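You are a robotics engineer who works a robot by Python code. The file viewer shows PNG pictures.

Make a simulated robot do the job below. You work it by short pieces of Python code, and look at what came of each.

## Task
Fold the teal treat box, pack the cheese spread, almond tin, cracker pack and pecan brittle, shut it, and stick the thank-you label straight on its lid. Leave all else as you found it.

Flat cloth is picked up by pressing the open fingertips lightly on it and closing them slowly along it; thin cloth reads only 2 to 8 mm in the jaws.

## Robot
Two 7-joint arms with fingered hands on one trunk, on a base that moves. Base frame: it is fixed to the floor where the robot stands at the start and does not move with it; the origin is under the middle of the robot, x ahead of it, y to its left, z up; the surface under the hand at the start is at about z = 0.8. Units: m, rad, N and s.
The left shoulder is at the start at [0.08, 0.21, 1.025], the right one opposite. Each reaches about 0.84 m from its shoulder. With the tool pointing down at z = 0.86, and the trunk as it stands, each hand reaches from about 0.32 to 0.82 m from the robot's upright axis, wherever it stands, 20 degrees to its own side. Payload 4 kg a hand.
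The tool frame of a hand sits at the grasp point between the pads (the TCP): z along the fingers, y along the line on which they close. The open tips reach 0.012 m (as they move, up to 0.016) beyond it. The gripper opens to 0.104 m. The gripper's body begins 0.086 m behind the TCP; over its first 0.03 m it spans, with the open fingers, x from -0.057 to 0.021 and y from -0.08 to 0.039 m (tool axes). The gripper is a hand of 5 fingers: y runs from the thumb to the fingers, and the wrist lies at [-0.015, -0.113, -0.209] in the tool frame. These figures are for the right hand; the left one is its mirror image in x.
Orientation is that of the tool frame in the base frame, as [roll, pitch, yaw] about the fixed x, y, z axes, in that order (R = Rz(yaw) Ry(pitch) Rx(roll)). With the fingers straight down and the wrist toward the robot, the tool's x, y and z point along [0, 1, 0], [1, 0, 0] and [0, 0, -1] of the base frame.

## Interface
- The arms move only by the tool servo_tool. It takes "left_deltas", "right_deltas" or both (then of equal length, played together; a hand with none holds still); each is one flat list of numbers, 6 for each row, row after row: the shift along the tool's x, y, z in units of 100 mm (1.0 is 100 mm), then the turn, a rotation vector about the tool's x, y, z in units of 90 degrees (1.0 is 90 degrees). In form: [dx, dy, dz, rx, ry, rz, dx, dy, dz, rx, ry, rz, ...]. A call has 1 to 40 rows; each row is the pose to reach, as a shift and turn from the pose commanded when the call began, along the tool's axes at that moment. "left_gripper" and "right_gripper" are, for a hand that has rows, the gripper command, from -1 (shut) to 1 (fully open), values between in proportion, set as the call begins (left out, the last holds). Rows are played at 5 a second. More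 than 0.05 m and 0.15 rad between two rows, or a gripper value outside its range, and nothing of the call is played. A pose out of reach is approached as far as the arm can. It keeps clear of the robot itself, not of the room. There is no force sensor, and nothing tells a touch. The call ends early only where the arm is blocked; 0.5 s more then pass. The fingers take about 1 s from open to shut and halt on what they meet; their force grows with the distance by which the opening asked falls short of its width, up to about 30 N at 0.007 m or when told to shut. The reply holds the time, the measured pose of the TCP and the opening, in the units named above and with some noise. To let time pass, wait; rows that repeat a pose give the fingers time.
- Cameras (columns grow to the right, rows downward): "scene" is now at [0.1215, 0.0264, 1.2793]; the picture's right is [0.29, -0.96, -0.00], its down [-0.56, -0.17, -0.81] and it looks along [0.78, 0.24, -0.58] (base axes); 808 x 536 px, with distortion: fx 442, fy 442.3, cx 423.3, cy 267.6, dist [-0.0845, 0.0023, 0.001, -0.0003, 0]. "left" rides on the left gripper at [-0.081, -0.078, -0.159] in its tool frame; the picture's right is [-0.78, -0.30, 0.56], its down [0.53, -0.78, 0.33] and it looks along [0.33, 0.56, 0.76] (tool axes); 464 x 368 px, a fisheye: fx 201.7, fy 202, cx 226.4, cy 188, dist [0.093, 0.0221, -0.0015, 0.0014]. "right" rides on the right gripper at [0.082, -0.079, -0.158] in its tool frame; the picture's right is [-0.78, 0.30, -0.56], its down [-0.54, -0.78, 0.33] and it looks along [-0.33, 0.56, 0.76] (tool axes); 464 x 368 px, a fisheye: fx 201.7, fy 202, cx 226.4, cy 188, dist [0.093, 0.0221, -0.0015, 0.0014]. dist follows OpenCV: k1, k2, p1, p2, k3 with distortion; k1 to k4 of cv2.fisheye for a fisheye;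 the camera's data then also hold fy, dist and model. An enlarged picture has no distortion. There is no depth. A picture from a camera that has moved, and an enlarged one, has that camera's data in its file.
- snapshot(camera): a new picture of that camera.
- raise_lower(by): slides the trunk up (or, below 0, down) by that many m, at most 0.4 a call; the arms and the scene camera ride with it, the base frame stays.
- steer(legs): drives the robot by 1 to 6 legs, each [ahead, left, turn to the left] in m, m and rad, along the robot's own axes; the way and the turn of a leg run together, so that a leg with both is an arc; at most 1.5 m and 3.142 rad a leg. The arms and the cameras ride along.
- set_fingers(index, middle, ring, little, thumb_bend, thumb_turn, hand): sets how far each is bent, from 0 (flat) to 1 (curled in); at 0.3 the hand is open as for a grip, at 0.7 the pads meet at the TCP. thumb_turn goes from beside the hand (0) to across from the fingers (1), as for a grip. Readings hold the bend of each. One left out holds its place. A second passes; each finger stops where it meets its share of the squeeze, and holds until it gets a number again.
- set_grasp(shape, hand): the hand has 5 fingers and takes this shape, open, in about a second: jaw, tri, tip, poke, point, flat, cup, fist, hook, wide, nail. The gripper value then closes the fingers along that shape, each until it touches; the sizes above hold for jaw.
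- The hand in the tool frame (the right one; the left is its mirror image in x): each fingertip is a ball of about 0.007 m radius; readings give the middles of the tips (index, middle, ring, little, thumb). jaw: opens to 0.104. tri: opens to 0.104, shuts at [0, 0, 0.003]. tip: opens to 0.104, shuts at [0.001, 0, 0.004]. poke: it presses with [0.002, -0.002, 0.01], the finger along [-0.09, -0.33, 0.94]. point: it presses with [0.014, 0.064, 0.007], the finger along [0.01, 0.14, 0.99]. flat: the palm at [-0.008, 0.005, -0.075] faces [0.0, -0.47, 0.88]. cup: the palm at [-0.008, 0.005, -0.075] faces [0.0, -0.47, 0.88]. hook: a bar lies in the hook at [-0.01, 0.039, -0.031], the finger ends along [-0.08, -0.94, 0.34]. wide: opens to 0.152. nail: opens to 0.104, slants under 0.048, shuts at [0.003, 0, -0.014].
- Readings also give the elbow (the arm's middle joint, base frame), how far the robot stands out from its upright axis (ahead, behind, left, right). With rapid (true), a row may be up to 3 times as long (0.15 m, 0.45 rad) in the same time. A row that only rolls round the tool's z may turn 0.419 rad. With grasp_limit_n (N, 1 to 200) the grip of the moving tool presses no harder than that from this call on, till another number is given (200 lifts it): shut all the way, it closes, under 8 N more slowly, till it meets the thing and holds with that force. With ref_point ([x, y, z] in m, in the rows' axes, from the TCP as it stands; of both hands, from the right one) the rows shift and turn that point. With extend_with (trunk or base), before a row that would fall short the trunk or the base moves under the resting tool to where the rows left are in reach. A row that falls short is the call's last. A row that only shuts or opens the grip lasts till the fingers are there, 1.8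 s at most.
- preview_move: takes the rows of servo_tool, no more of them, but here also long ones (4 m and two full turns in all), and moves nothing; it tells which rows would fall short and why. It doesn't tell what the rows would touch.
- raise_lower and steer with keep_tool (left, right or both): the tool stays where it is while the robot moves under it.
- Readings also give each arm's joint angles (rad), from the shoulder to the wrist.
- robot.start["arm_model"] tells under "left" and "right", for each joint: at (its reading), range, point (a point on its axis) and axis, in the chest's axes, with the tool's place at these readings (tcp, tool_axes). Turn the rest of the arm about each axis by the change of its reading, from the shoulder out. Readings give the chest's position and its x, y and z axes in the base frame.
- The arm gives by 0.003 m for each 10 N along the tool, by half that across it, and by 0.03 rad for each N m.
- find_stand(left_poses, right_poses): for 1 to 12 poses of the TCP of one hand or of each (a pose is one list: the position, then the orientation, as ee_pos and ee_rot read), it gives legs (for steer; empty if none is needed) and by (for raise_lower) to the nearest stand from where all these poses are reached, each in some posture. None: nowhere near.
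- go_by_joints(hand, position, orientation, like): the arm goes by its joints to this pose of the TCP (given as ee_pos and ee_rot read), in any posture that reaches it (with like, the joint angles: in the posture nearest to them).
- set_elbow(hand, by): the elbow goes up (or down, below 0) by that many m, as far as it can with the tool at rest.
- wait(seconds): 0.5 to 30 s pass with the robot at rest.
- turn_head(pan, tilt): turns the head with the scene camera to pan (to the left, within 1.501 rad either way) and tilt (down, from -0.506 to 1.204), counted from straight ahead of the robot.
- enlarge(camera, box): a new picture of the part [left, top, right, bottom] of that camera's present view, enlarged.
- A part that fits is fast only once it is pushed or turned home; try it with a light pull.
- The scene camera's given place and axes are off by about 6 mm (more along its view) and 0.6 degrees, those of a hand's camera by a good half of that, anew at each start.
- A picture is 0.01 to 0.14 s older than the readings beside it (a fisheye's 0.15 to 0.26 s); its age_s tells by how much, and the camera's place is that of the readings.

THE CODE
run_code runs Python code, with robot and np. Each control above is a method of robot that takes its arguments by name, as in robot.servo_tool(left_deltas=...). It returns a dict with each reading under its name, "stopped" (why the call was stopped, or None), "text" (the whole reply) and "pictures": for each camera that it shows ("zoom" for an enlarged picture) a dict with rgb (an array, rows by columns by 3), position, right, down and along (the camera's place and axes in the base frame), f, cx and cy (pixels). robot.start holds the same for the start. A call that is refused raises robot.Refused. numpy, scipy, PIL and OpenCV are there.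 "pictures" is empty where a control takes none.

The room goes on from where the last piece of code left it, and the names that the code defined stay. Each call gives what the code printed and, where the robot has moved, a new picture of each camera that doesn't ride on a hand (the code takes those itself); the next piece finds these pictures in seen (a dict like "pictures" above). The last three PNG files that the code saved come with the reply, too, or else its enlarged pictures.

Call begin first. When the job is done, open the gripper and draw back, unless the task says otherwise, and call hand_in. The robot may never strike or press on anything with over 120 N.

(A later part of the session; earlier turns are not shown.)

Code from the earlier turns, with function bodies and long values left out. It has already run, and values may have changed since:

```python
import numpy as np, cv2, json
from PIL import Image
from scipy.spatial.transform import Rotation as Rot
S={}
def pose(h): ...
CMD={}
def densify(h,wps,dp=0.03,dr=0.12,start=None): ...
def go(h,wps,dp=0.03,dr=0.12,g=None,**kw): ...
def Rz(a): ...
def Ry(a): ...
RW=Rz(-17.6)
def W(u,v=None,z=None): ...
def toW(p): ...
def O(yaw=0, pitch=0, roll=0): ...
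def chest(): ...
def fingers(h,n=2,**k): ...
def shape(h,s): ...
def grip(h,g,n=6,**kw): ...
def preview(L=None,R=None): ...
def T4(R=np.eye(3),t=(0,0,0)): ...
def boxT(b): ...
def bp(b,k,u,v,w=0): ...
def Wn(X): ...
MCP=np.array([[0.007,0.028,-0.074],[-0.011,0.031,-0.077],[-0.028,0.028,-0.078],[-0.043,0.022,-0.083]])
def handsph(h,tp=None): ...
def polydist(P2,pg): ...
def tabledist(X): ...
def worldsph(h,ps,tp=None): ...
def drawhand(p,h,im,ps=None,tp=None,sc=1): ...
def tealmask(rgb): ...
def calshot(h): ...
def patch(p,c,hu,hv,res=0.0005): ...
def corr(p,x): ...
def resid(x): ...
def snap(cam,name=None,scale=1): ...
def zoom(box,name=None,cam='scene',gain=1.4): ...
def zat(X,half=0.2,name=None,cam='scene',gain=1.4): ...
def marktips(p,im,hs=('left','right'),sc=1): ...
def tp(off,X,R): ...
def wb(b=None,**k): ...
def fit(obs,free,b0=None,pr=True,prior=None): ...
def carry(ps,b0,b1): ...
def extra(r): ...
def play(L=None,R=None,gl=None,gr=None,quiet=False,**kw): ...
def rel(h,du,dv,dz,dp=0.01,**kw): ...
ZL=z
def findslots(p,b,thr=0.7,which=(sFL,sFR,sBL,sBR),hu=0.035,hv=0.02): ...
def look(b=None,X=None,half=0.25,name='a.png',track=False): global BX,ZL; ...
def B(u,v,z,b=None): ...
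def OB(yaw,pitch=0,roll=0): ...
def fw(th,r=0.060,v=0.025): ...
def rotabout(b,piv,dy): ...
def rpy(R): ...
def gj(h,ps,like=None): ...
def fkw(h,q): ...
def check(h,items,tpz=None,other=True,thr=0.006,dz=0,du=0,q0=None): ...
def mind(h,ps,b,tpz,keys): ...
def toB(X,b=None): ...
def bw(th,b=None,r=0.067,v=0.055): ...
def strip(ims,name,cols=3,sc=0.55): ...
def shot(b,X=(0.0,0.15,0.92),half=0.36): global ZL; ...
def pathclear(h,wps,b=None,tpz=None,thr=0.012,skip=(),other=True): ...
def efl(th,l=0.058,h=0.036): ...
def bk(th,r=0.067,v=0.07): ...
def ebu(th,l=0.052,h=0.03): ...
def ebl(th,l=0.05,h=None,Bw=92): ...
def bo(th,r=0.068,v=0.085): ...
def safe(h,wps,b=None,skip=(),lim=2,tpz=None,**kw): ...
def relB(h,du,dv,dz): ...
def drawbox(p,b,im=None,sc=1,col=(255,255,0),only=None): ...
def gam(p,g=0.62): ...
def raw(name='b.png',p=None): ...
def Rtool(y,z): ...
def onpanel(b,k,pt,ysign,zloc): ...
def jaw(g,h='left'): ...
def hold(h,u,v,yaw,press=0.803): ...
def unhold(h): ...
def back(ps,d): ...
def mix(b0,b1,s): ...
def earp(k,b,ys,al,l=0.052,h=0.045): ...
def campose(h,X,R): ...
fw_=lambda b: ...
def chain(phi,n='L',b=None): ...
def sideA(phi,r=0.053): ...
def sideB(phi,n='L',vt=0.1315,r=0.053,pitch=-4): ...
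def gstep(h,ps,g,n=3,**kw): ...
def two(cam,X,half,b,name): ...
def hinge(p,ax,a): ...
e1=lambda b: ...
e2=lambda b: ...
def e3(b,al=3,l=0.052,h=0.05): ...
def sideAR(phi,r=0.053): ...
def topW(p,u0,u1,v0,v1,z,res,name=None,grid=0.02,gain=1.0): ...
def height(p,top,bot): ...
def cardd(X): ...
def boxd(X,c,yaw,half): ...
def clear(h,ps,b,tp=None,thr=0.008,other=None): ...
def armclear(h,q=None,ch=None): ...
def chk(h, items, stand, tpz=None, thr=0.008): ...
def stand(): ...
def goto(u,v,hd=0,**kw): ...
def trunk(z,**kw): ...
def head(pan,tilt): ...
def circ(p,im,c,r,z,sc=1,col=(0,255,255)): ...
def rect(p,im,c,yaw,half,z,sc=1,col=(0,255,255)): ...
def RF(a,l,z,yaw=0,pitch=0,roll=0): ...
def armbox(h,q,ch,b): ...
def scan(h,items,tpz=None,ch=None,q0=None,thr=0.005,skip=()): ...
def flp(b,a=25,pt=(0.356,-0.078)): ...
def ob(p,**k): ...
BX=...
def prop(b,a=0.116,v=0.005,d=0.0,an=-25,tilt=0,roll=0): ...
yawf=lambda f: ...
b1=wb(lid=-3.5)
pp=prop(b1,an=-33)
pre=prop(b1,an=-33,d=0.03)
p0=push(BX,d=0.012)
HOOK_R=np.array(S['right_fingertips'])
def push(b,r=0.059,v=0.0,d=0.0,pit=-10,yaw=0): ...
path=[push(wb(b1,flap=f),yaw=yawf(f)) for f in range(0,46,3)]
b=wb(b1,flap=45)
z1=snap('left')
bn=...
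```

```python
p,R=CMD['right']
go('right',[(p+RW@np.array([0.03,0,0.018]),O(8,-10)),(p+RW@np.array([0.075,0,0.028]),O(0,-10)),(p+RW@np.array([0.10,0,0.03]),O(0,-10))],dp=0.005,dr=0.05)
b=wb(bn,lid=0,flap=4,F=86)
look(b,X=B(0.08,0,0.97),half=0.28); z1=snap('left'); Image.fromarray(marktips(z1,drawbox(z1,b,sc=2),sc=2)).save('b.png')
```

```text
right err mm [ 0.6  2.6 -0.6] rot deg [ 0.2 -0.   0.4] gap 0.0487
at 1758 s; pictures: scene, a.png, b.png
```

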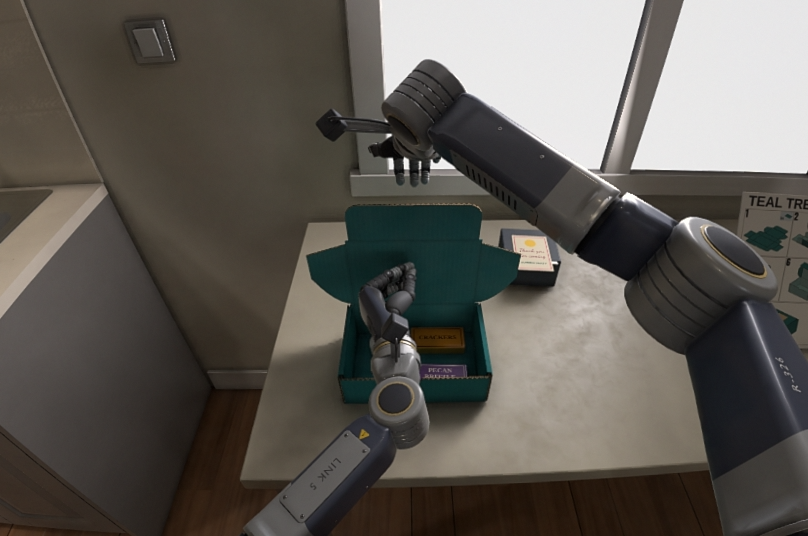

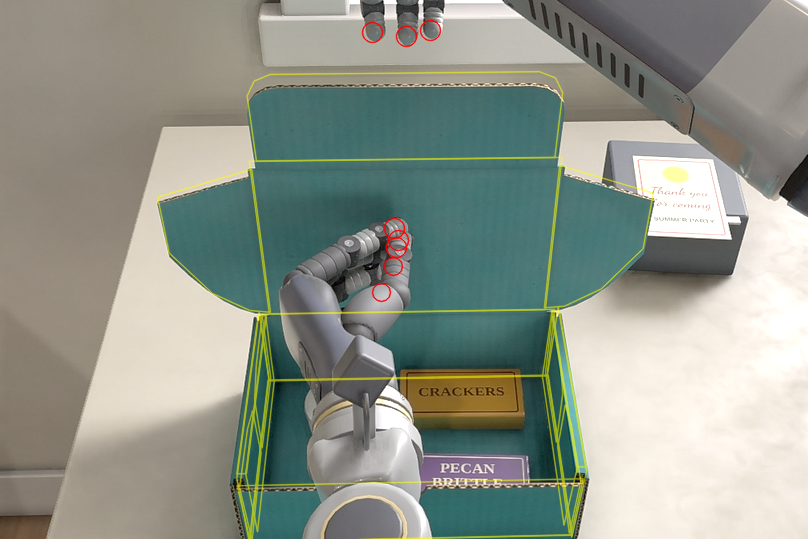

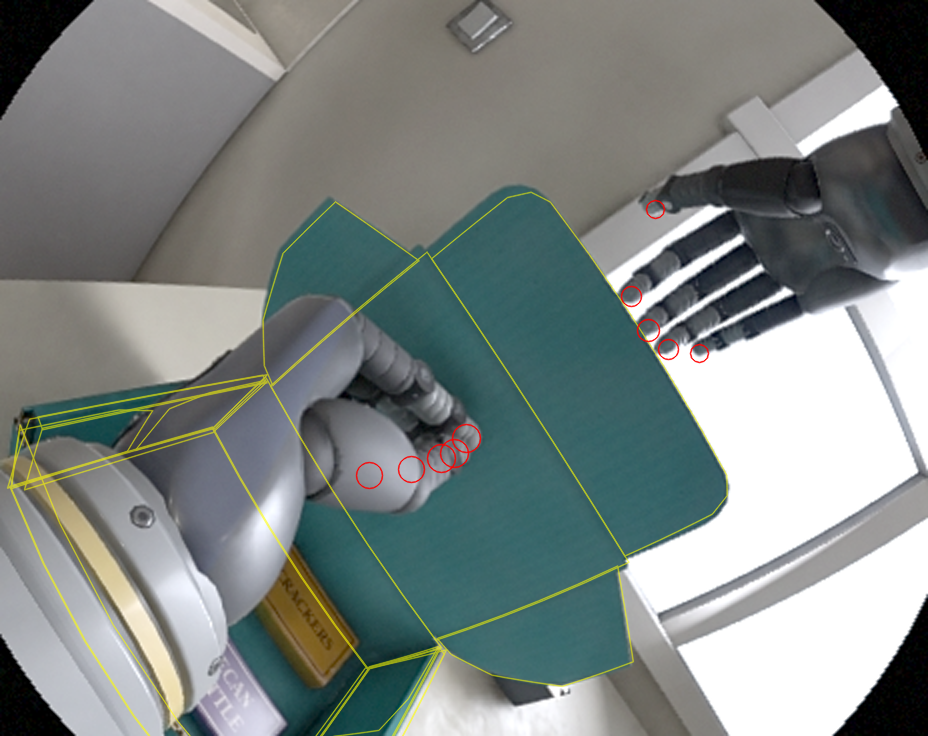

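```python
BX=fit(ob(ZL,FtL=(235,488),FtR=(585,481),wL1=(159,202),wL2=(169,254),wR1=(654,201),wR2=(644,254),lL=(249,169),lR=(564,166),ftip=(300,86),ftip_=(500,85),hinge=(480,312)),['u','v','yaw','lid','F','flap'],wb(bn,wL=-1,wR=1))
print(MCP)
THT=np.array([0.0,-0.004,0.003])
def fork(b,dl=14,r=0.016,v=0.0,roll=0,th=None):
    T=boxT(b)['flap']; e1=T[:3,0]; n=T[:3,2]; d=np.radians(dl)
    z=-(np.cos(d)*e1+np.sin(d)*n); y=-np.cos(d)*n+np.sin(d)*e1
    R=Rtool(y,z)@Ry(roll)
    return tp(THT if th is None else th,bp(b,'flap',0.304+r,v,0.0095),R)
FK=jaw(-0.6,'right'); FK[4]=THT
hl=(W(B(-0.02,0.119,0.868)),OB(-90,0,8))
oth=worldsph('left',hl,jaw(-0.9,'left'))
for du in (0,0.04):
  c,Rc=chest(); ch=(c+RW@np.array([du,0,0]),Rc)
  for roll in (0,15,-15):
    print('du',du,'roll',roll)
    its=[((l,f),fork(wb(lid=l,flap=f),roll=roll,v=-0.01),wb(lid=l,flap=f)) for l,f in ((3,4),(-10,45),(-10,80),(-10,92),(-10,102))]
    scan('right',its,FK,ch=ch,thr=0.015,skip=('-flap','t-lid'))
print([ {k:v for k,v in clear('right',ps,b,FK,0,oth).items() if 'other' in k} for _,ps,b in [((l,f),fork(wb(lid=l,flap=f),v=-0.01),wb(lid=l,flap=f)) for l,f in ((3,4),(-10,45),(-10,80),(-10,92),(-10,102))]])
```

```text
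{'u': 0.0833, 'v': -0.029, 'yaw': -2.0128, 'lid': 3.1512, 'F': 87.1312, 'flap': 5.3392} res [ 1. -1. -2.  1. -2. -1.  0.  1.  2. -2.  1. -2. -1.  0.  1.  1. -0.  0. -1.]
[[ 0.007  0.028 -0.074]
 [-0.011  0.031 -0.077]
 [-0.028  0.028 -0.078]
 [-0.043  0.022 -0.083]]
du 0 roll 0
  (3, 4) ik 0.000 [ 0.1  1.2 -1.   1.3  0.2 -1.3  0.9] elb [-0.19 -0.28  1.09] tab 0.244 box 0.157 {'m-lid': 15, 'i-lid': 15}
  (-10, 45) ik 0.000 [ 0.1  0.9 -1.1  1.3 -0.5 -0.9  1.2] elb [-0.23 -0.28  1.02] tab 0.192 box 0.157 {}
  (-10, 80) ik 0.000 [ 0.1  1.  -1.7  1.  -1.2 -1.3  2.3] elb [-0.21 -0.28  1.05] tab 0.09 box 0.033 {}
  (-10, 92) ik 0.000 [-0.1  1.  -1.9  0.6 -1.1 -1.5  2.5] elb [-0.19 -0.23  1.07] tab 0.041 box -0.017 {'wrist-F': -14}
  (-10, 102) ik 0.000 [-0.4  0.9 -2.1  0.1 -0.9 -1.6  2.8] elb [-0.21 -0.15  1.05] tab 0.005 box -0.045 {'wrist-base': 12, 'wrist-F': -43, 'cam-F': 6, 'cam-aL': 9, 'cam-bL': 9, 'wrist-table': 15}
du 0 roll 15
  (3, 4) ik 0.000 [ 0.2  1.1 -0.9  1.3  0.4 -1.1  0.8] elb [-0.21 -0.3   1.06] tab 0.221 box 0.149 {'m-lid': 13, 'r-lid': 13}
  (-10, 45) ik 0.000 [ 0.1  0.7 -0.7  1.4 -0.3 -0.6  0.9] elb [-0.28 -0.26  0.98] tab 0.173 box 0.149 {'m-lid': 14, 'r-lid': 14}
  (-10, 80) ik 0.000 [ 0.3  0.9 -1.6  1.  -1.5 -1.   2.6] elb [-0.23 -0.32  1.04] tab 0.089 box 0.025 {'m-lid': 14, 'r-lid': 15}
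  (-10, 92) ik 0.000 [ 0.1  1.1 -2.   0.7 -1.3 -1.4  2.8] elb [-0.19 -0.27  1.08] tab 0.042 box -0.025 {'wrist-F': -23, 'm-lid': 14, 'r-lid': 15, 'wrist-eFR': -1, 'wrist-sR': 2, 'wrist-aR': -3, 'wrist-bR': -3}
  (-10, 102) ik 0.001 [-0.1  1.  -1.9  0.2 -1.4 -1.5  3. ] elb [-0.2  -0.21  1.05] tab 0.008 box -0.044 {'wrist-base': 14, 'wrist-F': -41, 'cam-F': -9, 'm-lid': 14, 'r-lid': 15, 'wrist-eFR': -9, 'wrist-sR': -6, 'wrist-aR': -7, 'wrist-bR': -14}
du 0 roll -15
  (3, 4) ik 0.000 [-0.   1.3 -1.1  1.1  0.1 -1.4  0.9] elb [-0.17 -0.24  1.12] tab 0.268 box 0.155 {'i-lid': 14}
  (-10, 45) ik 0.000 [ 0.   1.1 -1.3  1.2 -0.5 -1.3  1.3] elb [-0.19 -0.26  1.07] tab 0.224 box 0.155 {'i-lid': 14}
  (-10, 80) ik 0.000 [-0.1  1.  -1.7  0.8 -1.  -1.5  2.1] elb [-0.19 -0.23  1.07] tab 0.09 box 0.03 {'i-lid': 15}
  (-10, 92) ik 0.000 [-0.3  1.  -1.8  0.4 -0.9 -1.6  2.4] elb [-0.2  -0.17  1.07] tab 0.042 box -0.019 {'wrist-F': -17, 'cam-aL': 14}
  (-10, 102) ik 0.023 [-0.5  1.  -2.   0.1 -0.7 -1.7  2.6] elb [-0.21 -0.13  1.06] tab 0.018 box -0.035 {'wrist-base': 13, 'wrist-F': -46, 'cam-eFL': -2, 'cam-sL': -9, 'cam-aL': -10, 'cam-bL': -9}
du 0.04 roll 0
  (3, 4) ik 0.000 [ 0.2  1.1 -1.   1.5  0.2 -1.4  0.9] elb [-0.16 -0.29  1.08] tab 0.225 box 0.157 {'m-lid': 15, 'i-lid': 15}
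  (-10, 45) ik 0.000 [ 0.2  0.8 -1.1  1.5 -0.5 -1.   1.2] elb [-0.21 -0.29  1.01] tab 0.17 box 0.157 {}
  (-10, 80) ik 0.000 [ 0.2  0.9 -1.7  1.1 -1.3 -1.3  2.1] elb [-0.19 -0.3   1.04] tab 0.09 box 0.033 {}
  (-10, 92) ik 0.000 [ 0.1  1.  -1.9  0.9 -1.2 -1.6  2.4] elb [-0.16 -0.26  1.06] tab 0.041 box -0.017 {'wrist-F': -14}
  (-10, 102) ik 0.000 [-0.1  1.  -2.   0.5 -1.1 -1.7  2.6] elb [-0.16 -0.21  1.06] tab 0.005 box -0.046 {'wrist-base': 12, 'wrist-F': -43, 'cam-F': 6, 'cam-aL': 9, 'cam-bL': 9, 'wrist-table': 15}
du 0.04 roll 15
  (3, 4) ik 0.000 [ 0.3  1.  -0.9  1.5  0.3 -1.2  0.9] elb [-0.18 -0.31  1.05] tab 0.198 box 0.149 {'m-lid': 13, 'r-lid': 13}
  (-10, 45) ik 0.000 [ 0.2  0.6 -0.8  1.5 -0.4 -0.6  0.9] elb [-0.26 -0.27  0.97] tab 0.156 box 0.149 {'m-lid': 14, 'r-lid': 14}
  (-10, 80) ik 0.000 [ 0.4  0.9 -1.7  1.2 -1.5 -1.1  2.4] elb [-0.22 -0.33  1.03] tab 0.089 box 0.025 {'m-lid': 14, 'r-lid': 15}
  (-10, 92) ik 0.000 [ 0.2  1.  -2.   0.9 -1.3 -1.5  2.6] elb [-0.16 -0.3   1.08] tab 0.042 box -0.025 {'wrist-F': -23, 'm-lid': 14, 'r-lid': 15, 'wrist-eFR': -1, 'wrist-sR': 2, 'wrist-aR': -3, 'wrist-bR': -3}
  (-10, 102) ik 0.000 [ 0.   1.  -2.2  0.6 -1.2 -1.7  2.8] elb [-0.15 -0.25  1.07] tab 0.008 box -0.044 {'wrist-base': 14, 'wrist-F': -41, 'cam-F': -9, 'm-lid': 14, 'r-lid': 15, 'wrist-eFR': -9, 'wrist-sR': -6, 'wrist-aR': -7, 'wrist-bR': -14}
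du 0.04 roll -15
  (3, 4) ik 0.000 [ 0.   1.2 -1.1  1.3  0.1 -1.6  0.9] elb [-0.14 -0.25  1.11] tab 0.252 box 0.155 {'i-lid': 14}
  (-10, 45) ik 0.000 [ 0.1  1.  -1.3  1.4 -0.5 -1.4  1.3] elb [-0.17 -0.27  1.06] tab 0.204 box 0.155 {'i-lid': 14}
  (-10, 80) ik 0.000 [-0.   1.  -1.7  1.  -1.  -1.6  2. ] elb [-0.16 -0.25  1.05] tab 0.09 box 0.03 {'i-lid': 15}
  (-10, 92) ik 0.000 [-0.2  1.  -1.8  0.7 -1.  -1.7  2.2] elb [-0.16 -0.21  1.06] tab 0.042 box -0.019 {'wrist-F': -17, 'cam-aL': 14}
  (-10, 102) ik 0.000 [-0.4  1.  -1.9  0.2 -0.8 -1.8  2.5] elb [-0.17 -0.15  1.05] tab 0.006 box -0.049 {'wrist-base': 13, 'wrist-F': -46, 'cam-eFL': -2, 'cam-sL': -9, 'cam-aL': -10, 'cam-bL': -9}
[{}, {}, {'cam-other.palm': 13}, {'cam-other.i': 1}, {'cam-other.i': -13}]
at 1758 s; pictures: none, as the robot has not moved
```

```python
Rm=Rtool(Rz(-45)@Ry(45)@np.array([0,1,0.]),Rz(-45)@Ry(45)@np.array([1,0,0.]))
safe('left',[back(CMD['left'],0.05),(W(-0.02,0.08,1.0),Rm),(W(-0.08,0.2,1.0),OB(-50))],quiet=True); print(S['left_joint angles'])
grip('left',-0.35,n=4)
safe('left',[(W(B(-0.06,0.15,0.97)),OB(-75)),back(hl,0.06),hl],dp=0.015); print(S['left_joint angles'])
grip('left',-1,n=7,grasp_limit_n=22); print(S['left_finger_gap'],S['left_fingertips'])
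rel('right',0,0,0.03,quiet=True)
shape('right','jaw'); grip('right',-0.1,n=4)
f0=fork(BX,dl=4,th=np.array([0,-0.0095,0.003]),v=-0.01)
safe('right',[back(f0,0.09),back(f0,0.04)],dp=0.015)
look(X=B(0.03,0,0.97),half=0.28); z1=snap('right'); Image.fromarray(marktips(z1,drawbox(z1,BX,sc=2),sc=2)).save('b.png')
```

```text
[0.845, 0.641, -0.574, 1.955, 1.004, -1.915, -0.515]
clear {'m-aL': (8, 17), 'i-aL': (10, 16), 'm-bL': (7, 17), 'i-bL': (7, 17), 'r-aL': (9, 17), 'r-bL': (8, 17), 'l-aL': (11, 18), 'l-bL': (10, 18)}
Traceback (most recent call last):
  File "code69", line 9, in safe
    kw.setdefault('dp',0.02); return go(h,wps,**kw)
                                     ~~^^^^^^^^^^^^
  File "code9", line 52, in go
    return play(L=path,gl=g,**kw) if h=='left' else play(R=path,gr=g,**kw)
           ~~~~^^^^^^^^^^^^^^^^^^
  File "code27", line 29, in play
    p,Q=pose(k); e=RW.T@(p-CMD[k][0]); er=RW.T@Rot.from_matrix(Q@CMD[k][1].T).as_rotvec()
        ~~~~^^^
  File "code2", line 12, in pose
    def pose(h): return np.array(S[h+'_ee_pos']),Rm(S[h+'_ee_rot'])
                                                 ~~^^^^^^^^^^^^^^^^
TypeError: 'numpy.ndarray' object is not callable
at 1770 s; pictures: scene
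```

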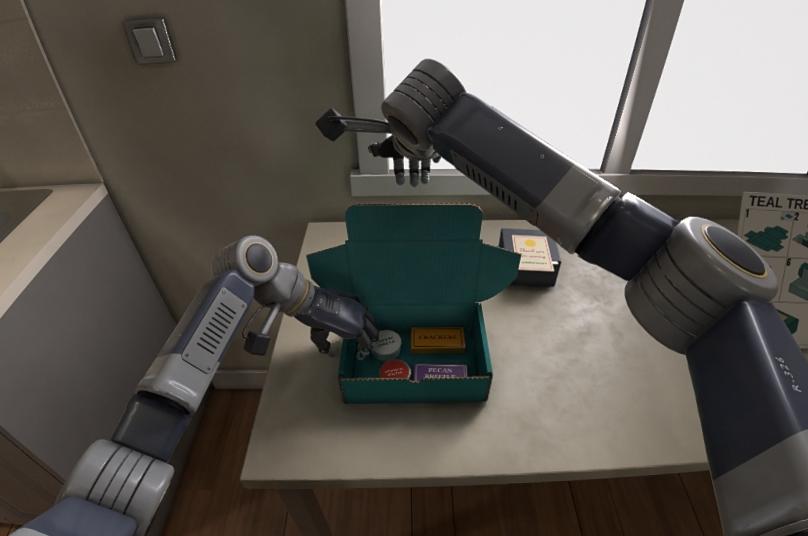

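```python
Rmid=Rm
def Rm(e): return Rot.from_euler('xyz',e).as_matrix()
print(S['left_joint angles'],(pose('left')[0]-hl[0]).round(4),np.degrees(Rot.from_matrix(pose('left')[1].T@hl[1]).magnitude()))
grip('left',-1,n=7,grasp_limit_n=22); print(S['left_finger_gap'],S['left_fingertips'])
rel('right',0,0,0.03,quiet=True)
shape('right','jaw'); grip('right',-0.1,n=4)
f0=fork(BX,dl=4,th=np.array([0,-0.0095,0.003]),v=-0.01)
safe('right',[back(f0,0.09),back(f0,0.04)],dp=0.015)
look(X=B(0.03,0,0.97),half=0.28); z1=snap('right'); Image.fromarray(marktips(z1,drawbox(z1,BX,sc=2),sc=2)).save('b.png')
```

```text
[0.405, 0.867, -0.724, 1.03, 1.134, -1.449, -1.374] [-0.     -0.0016 -0.0009] 0.18813914642725066
0.0031 [[-0.006, 0.0081, 0.0046], [0.0106, 0.0081, 0.0038], [0.028, 0.0089, 0.0], [0.0422, 0.0052, -0.0123], [0.0001, -0.0098, 0.0028]]
right err mm [2.6 4.8 1. ] rot deg [-0.1  0.2 -0.1] gap 0.047
at 1780 s; pictures: scene, a.png, b.png
```

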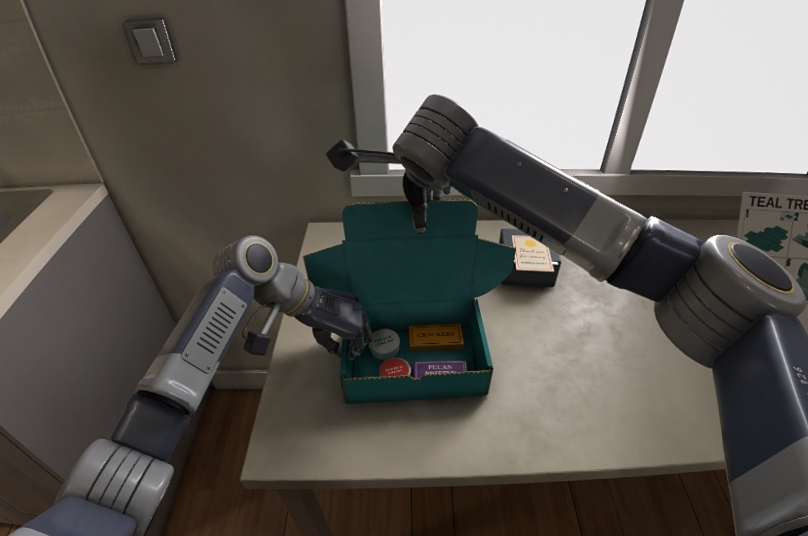

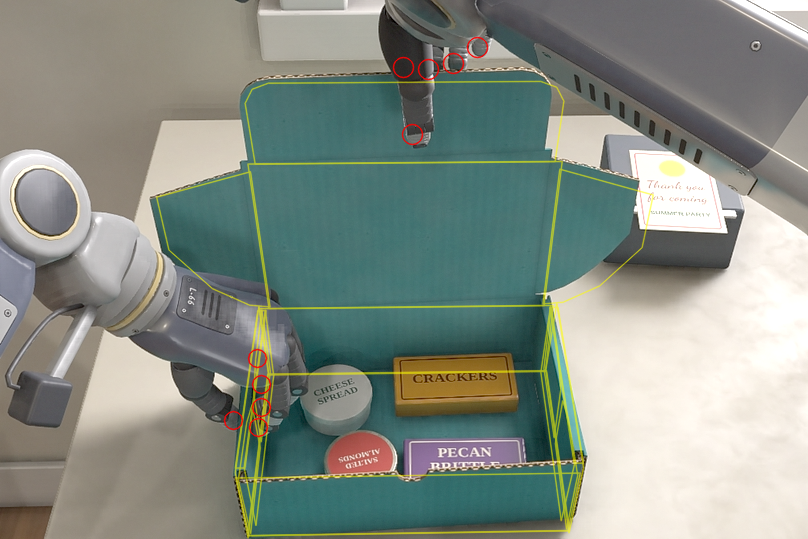

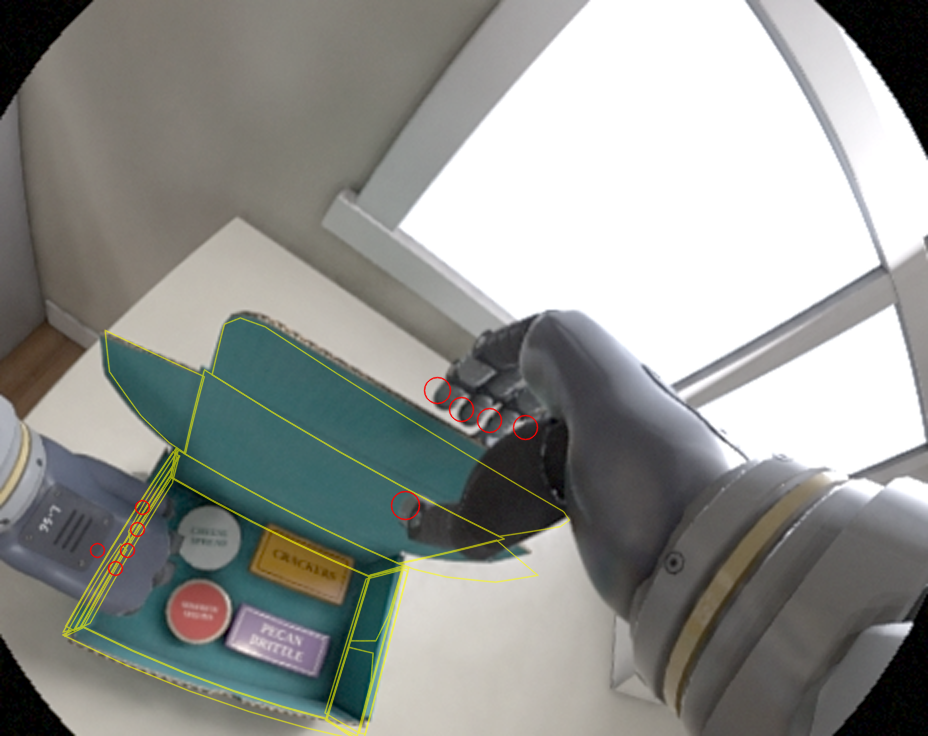

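```python
BX=fit(ob(ZL,FtL=(239,479),FtR=(583,461),FbL=(251,533),FbR=(571,514),wL1=(151,198),wR1=(638,181),wR2=(631,234),lL=(241,162),lR=(553,150),ftip=(300,75),ftip_=(520,69))+ob(z1,wL1=(105/2,331/2),ftip=(300/2,336/2),ftip_=(400/2,390/2),lL=(200/2,371/2)),['u','v','yaw','lid','F','flap'])
Image.fromarray(marktips(ZL,drawbox(ZL,BX))).save('a.png'); Image.fromarray(marktips(z1,drawbox(z1,BX,sc=2),sc=2)).save('b.png'); print(clear('right',pose('right'),BX,None,0.03))
```

```text
{'u': 0.093, 'v': -0.0284, 'yaw': 0.6828, 'lid': 4.5325, 'F': 84.2192, 'flap': 1.596} res [ 1.  0. -1. -0.  2.  0. -2.  1. -1. -1.  4. -1.  0. -3.  1.  1.  1.  2. -1.  0. -3. -3.  1. -1. -1. -4.]
{'m-flap': 12, 'l-flap': 12, 'i-flap': 14, 'r-flap': 12}
at 1780 s; pictures: a.png, b.png
```

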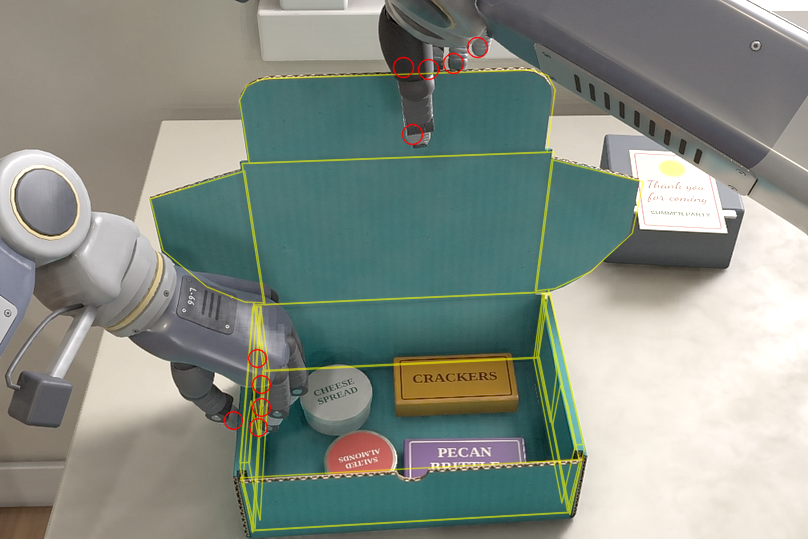

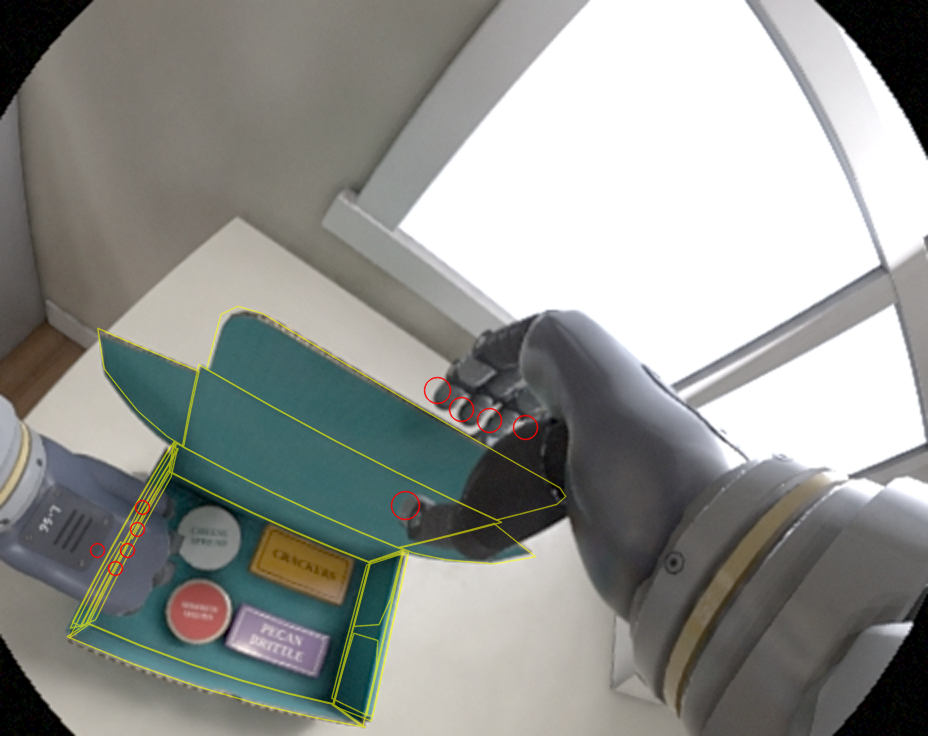

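```python
f0=fork(BX,dl=4,th=np.array([0,-0.008,0.003]),v=-0.01,r=0.018)
safe('right',[back(f0,0.035),f0],dp=0.008)
fingers('right',2,index=0.6,middle=0.6,ring=0.6,little=0.45,thumb_bend=0.72)
FK=np.array(S['right_fingertips']); print(FK,S['right_bend'])
look(X=B(0.03,0,0.97),half=0.28); z1=zat(toW(pose('right')[0])+np.array([0,0,0.03]),0.09,cam='right'); Image.fromarray(marktips(z1,drawbox(z1,BX,sc=1.6),sc=1.6)).save('b.png')
```

```text
right err mm [ 2.1  2.1 -1.6] rot deg [-0.1 -0.1  0. ] gap 0.047
[[ 0.0059  0.0204  0.004 ]
 [-0.0114  0.0201  0.004 ]
 [-0.0272  0.021  -0.0009]
 [-0.0424  0.0407 -0.0117]
 [ 0.0029 -0.0046  0.0019]] [0.6, 0.6, 0.6, 0.45, 0.73, 1.0]
at 1784 s; pictures: scene, a.png, b.png
```

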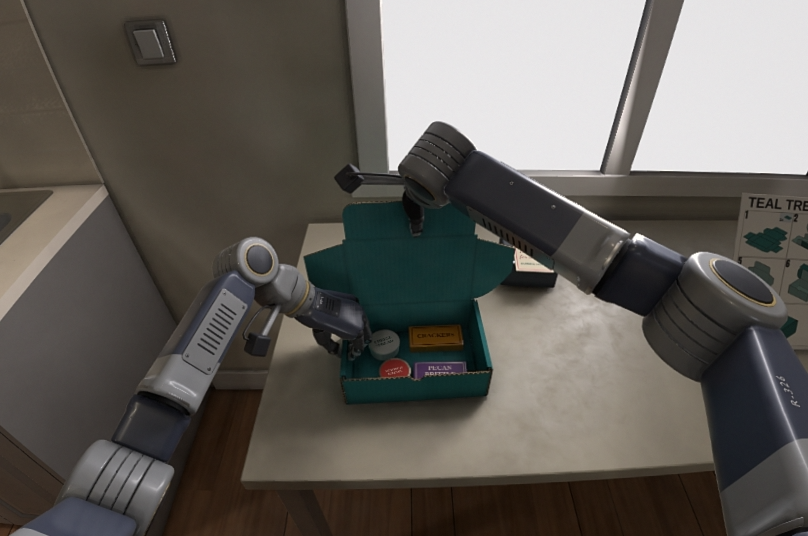

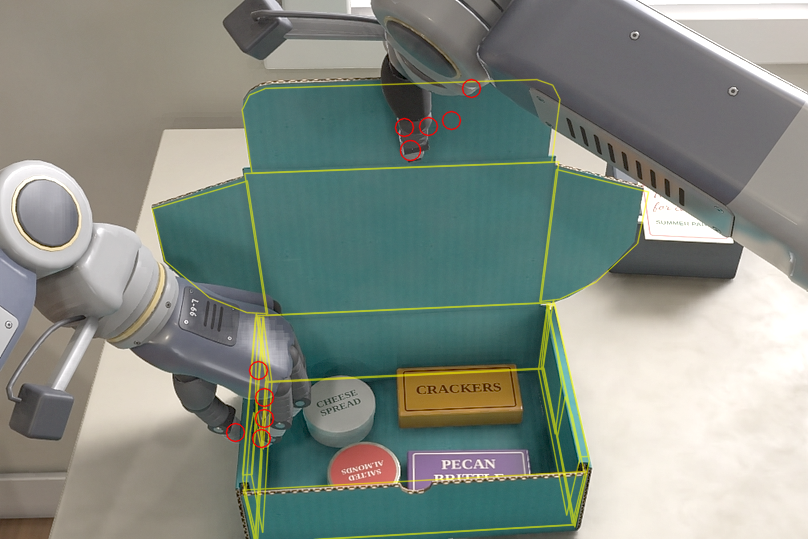

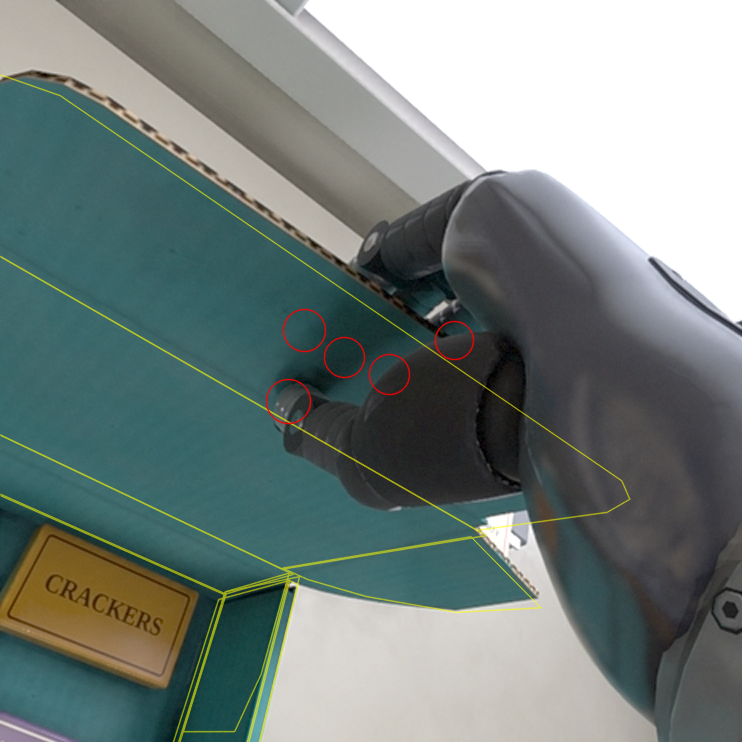

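```python
THT=FK[4].copy(); b0=dict(BX)
def fkp(l,f,dl=16): return fork(wb(b0,lid=l,flap=f),dl=dl,r=0.015,v=-0.01)
wp=[fkp(0,2,15),fkp(-5,15),fkp(-8,30),fkp(-10,50)]
print(preview(R=densify('right',wp+[fkp(-10,80)],0.03,0.12))[:120])
go('right',wp,dp=0.005,dr=0.05)
b=wb(b0,lid=-10,flap=50)
look(b,X=B(0.03,0,0.97),half=0.28); z1=snap('right'); Image.fromarray(marktips(z1,drawbox(z1,b,sc=2),sc=2)).save('b.png'); print(S['right_fingertips'],S['left_fingertips'],S['right_joint angles'])
```

```text
every row is in reach
right fingertips at the last pose, as now bent (base frame): [[1.045, 0.1, 1.049], [1.04, 0.084, 1
right err mm [0.1 3.4 0.2] rot deg [-0.   0.5  0.4] gap 0.0046
[[0.0062, 0.0169, 0.003], [-0.0114, 0.0201, 0.004], [-0.0276, 0.0213, -0.0003], [-0.043, 0.0473, -0.0132], [0.0007, -0.0021, -0.0003]] [[-0.0047, 0.009, 0.0037], [0.0105, 0.0073, 0.0046], [0.0276, 0.0071, 0.0005], [0.0417, 0.0041, -0.0128], [0.0006, -0.0103, 0.0027]] [0.244, 1.155, -1.567, 1.274, -0.497, -0.981, 1.721]
at 1788 s; pictures: scene, a.png, b.png
```

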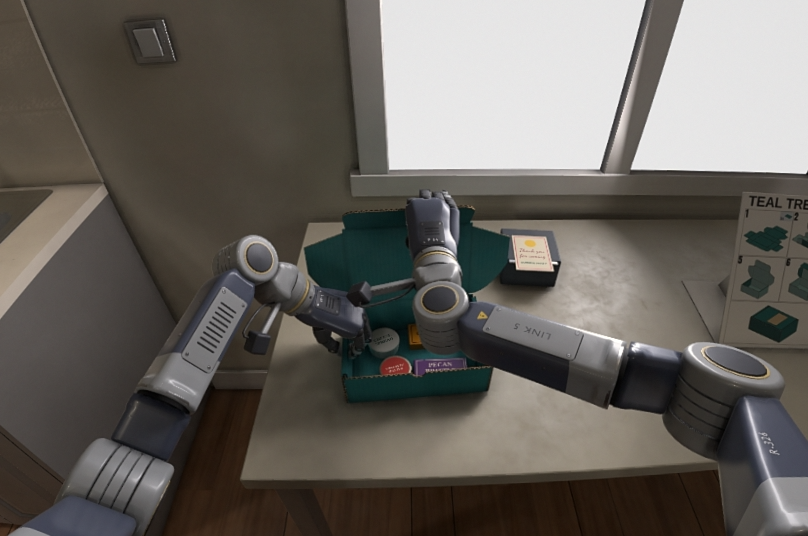

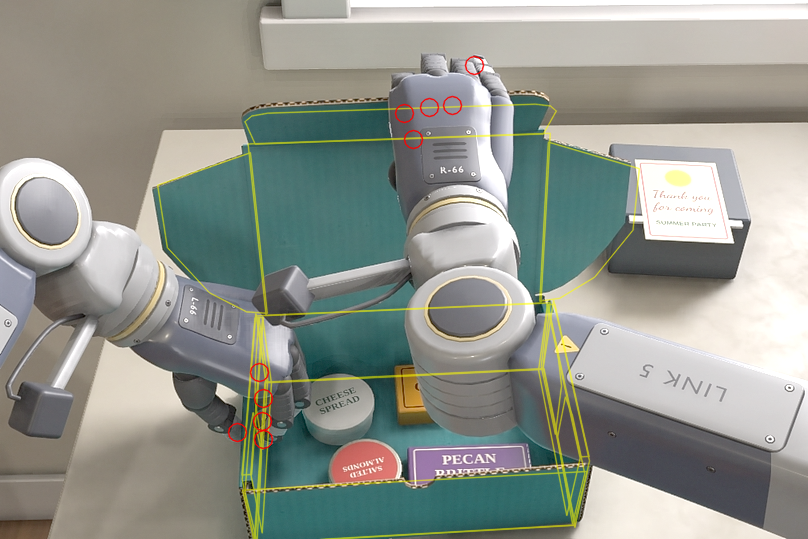

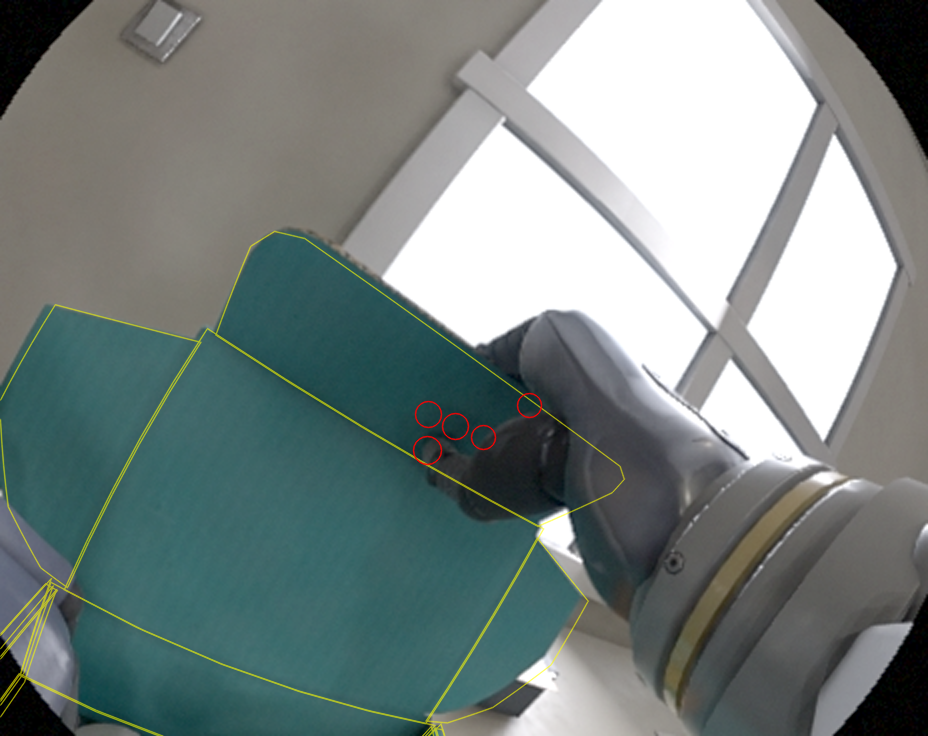

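```python
oth=worldsph('left',pose('left'))
for l,f in ((-12,65),(-14,80),(-16,88),(-18,94),(-20,100)):
    ps=fkp(l,f); w=toB(toW(ps[0]+ps[1]@np.array([-0.015,-0.113,-0.209])))[0]
    print(l,f,w.round(3),{k:v for k,v in clear('right',ps,wb(b0,lid=l,flap=f),None,0.03,oth).items() if 'flap' not in k and 'lid' not in k})
go('right',[fkp(-12,65),fkp(-15,82)],dp=0.005,dr=0.05)
b=wb(b0,lid=-15,flap=82)
look(b,X=B(0.03,0,0.95),half=0.28); z1=snap('right'); Image.fromarray(marktips(z1,drawbox(z1,b,sc=2),sc=2)).save('b.png'); z2=snap('left'); Image.fromarray(marktips(z2,drawbox(z2,b,sc=2),sc=2)).save('c.png'); print(S['right_fingertips'],S['right_joint angles'])
```

```text
-12 65 [-0.139 -0.028  1.01 ] {}
-14 80 [-0.124 -0.028  0.952] {'cam-other.palm': 4}
-16 88 [-0.11  -0.028  0.926] {'wrist-F': 4, 'cam-other.palm': -10}
-18 94 [-0.098 -0.028  0.908] {'wrist-F': -17, 'cam-other.i': -15}
-20 100 [-0.084 -0.028  0.89 ] {'wrist-F': -37, 'cam-F': 29, 'cam-aL': 24, 'cam-bL': 24, 'cam-other.i': -20}
right err mm [0.1 4.2 0.2] rot deg [-0.5  0.3  0.4] gap 0.0081
[[0.0064, 0.0224, 0.0039], [-0.0114, 0.0201, 0.004], [-0.0276, 0.0213, -0.0003], [-0.0429, 0.0446, -0.0132], [0.0006, 0.0006, -0.0005]] [0.094, 1.026, -1.691, 0.874, -1.185, -1.203, 2.342]
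at 1790 s; pictures: scene, a.png, b.png, c.png
```

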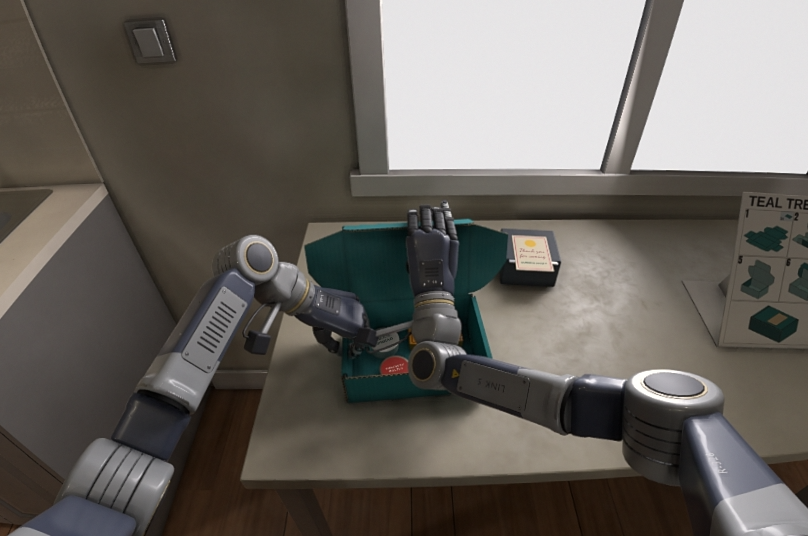

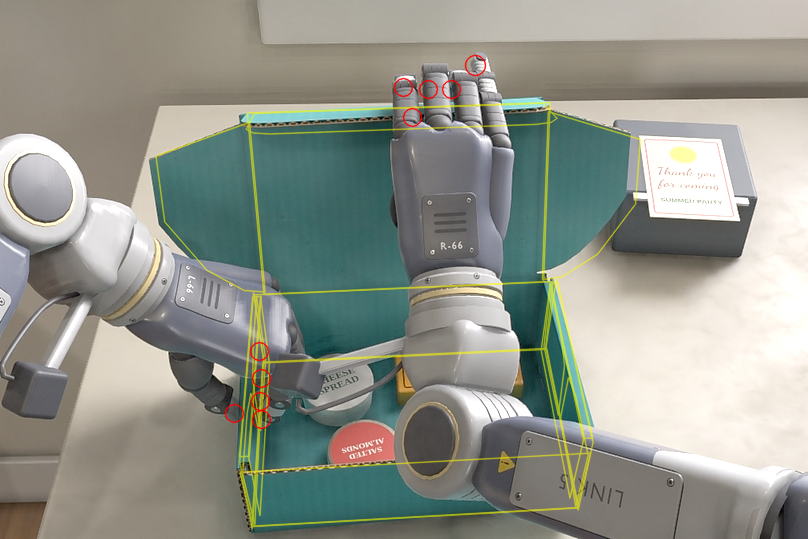

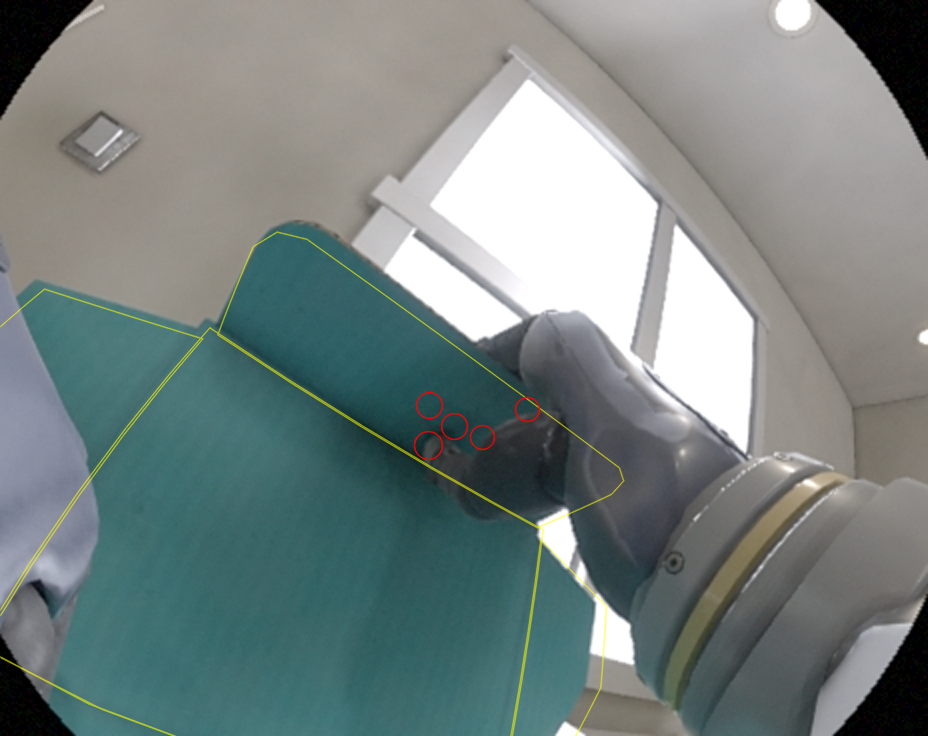

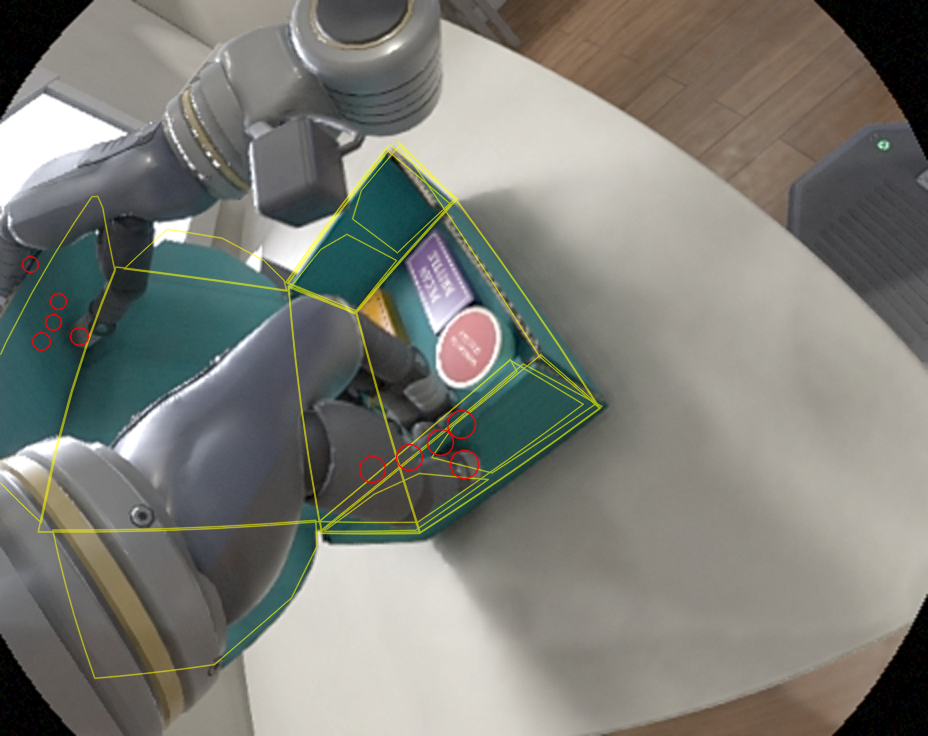

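```python
go('right',[fkp(-10,66),fkp(-3,46,12),fkp(-1,42,4)],dp=0.005,dr=0.05)
fingers('right',1,index=0.45,middle=0.45,ring=0.45,thumb_bend=0.5)
go('right',[back(CMD['right'],0.085)],dp=0.012)
rel('right',0,-0.06,0.03,dp=0.02,quiet=True)
b=wb(b0,lid=-2,flap=46)
look(b,X=B(0.03,0,0.97),half=0.28); z1=snap('right'); Image.fromarray(marktips(z1,drawbox(z1,b,sc=2),sc=2)).save('b.png'); z2=snap('left'); Image.fromarray(marktips(z2,drawbox(z2,b,sc=2),sc=2)).save('c.png')
```

```text
right err mm [ 1.8 -0.3 -0.7] rot deg [-0.2  0.1 -0.1] gap 0.0019
right err mm [ 1.4 -0.5  0.3] rot deg [-0.2  0.  -0.1] gap 0.059
at 1798 s; pictures: scene, a.png, b.png, c.png
```

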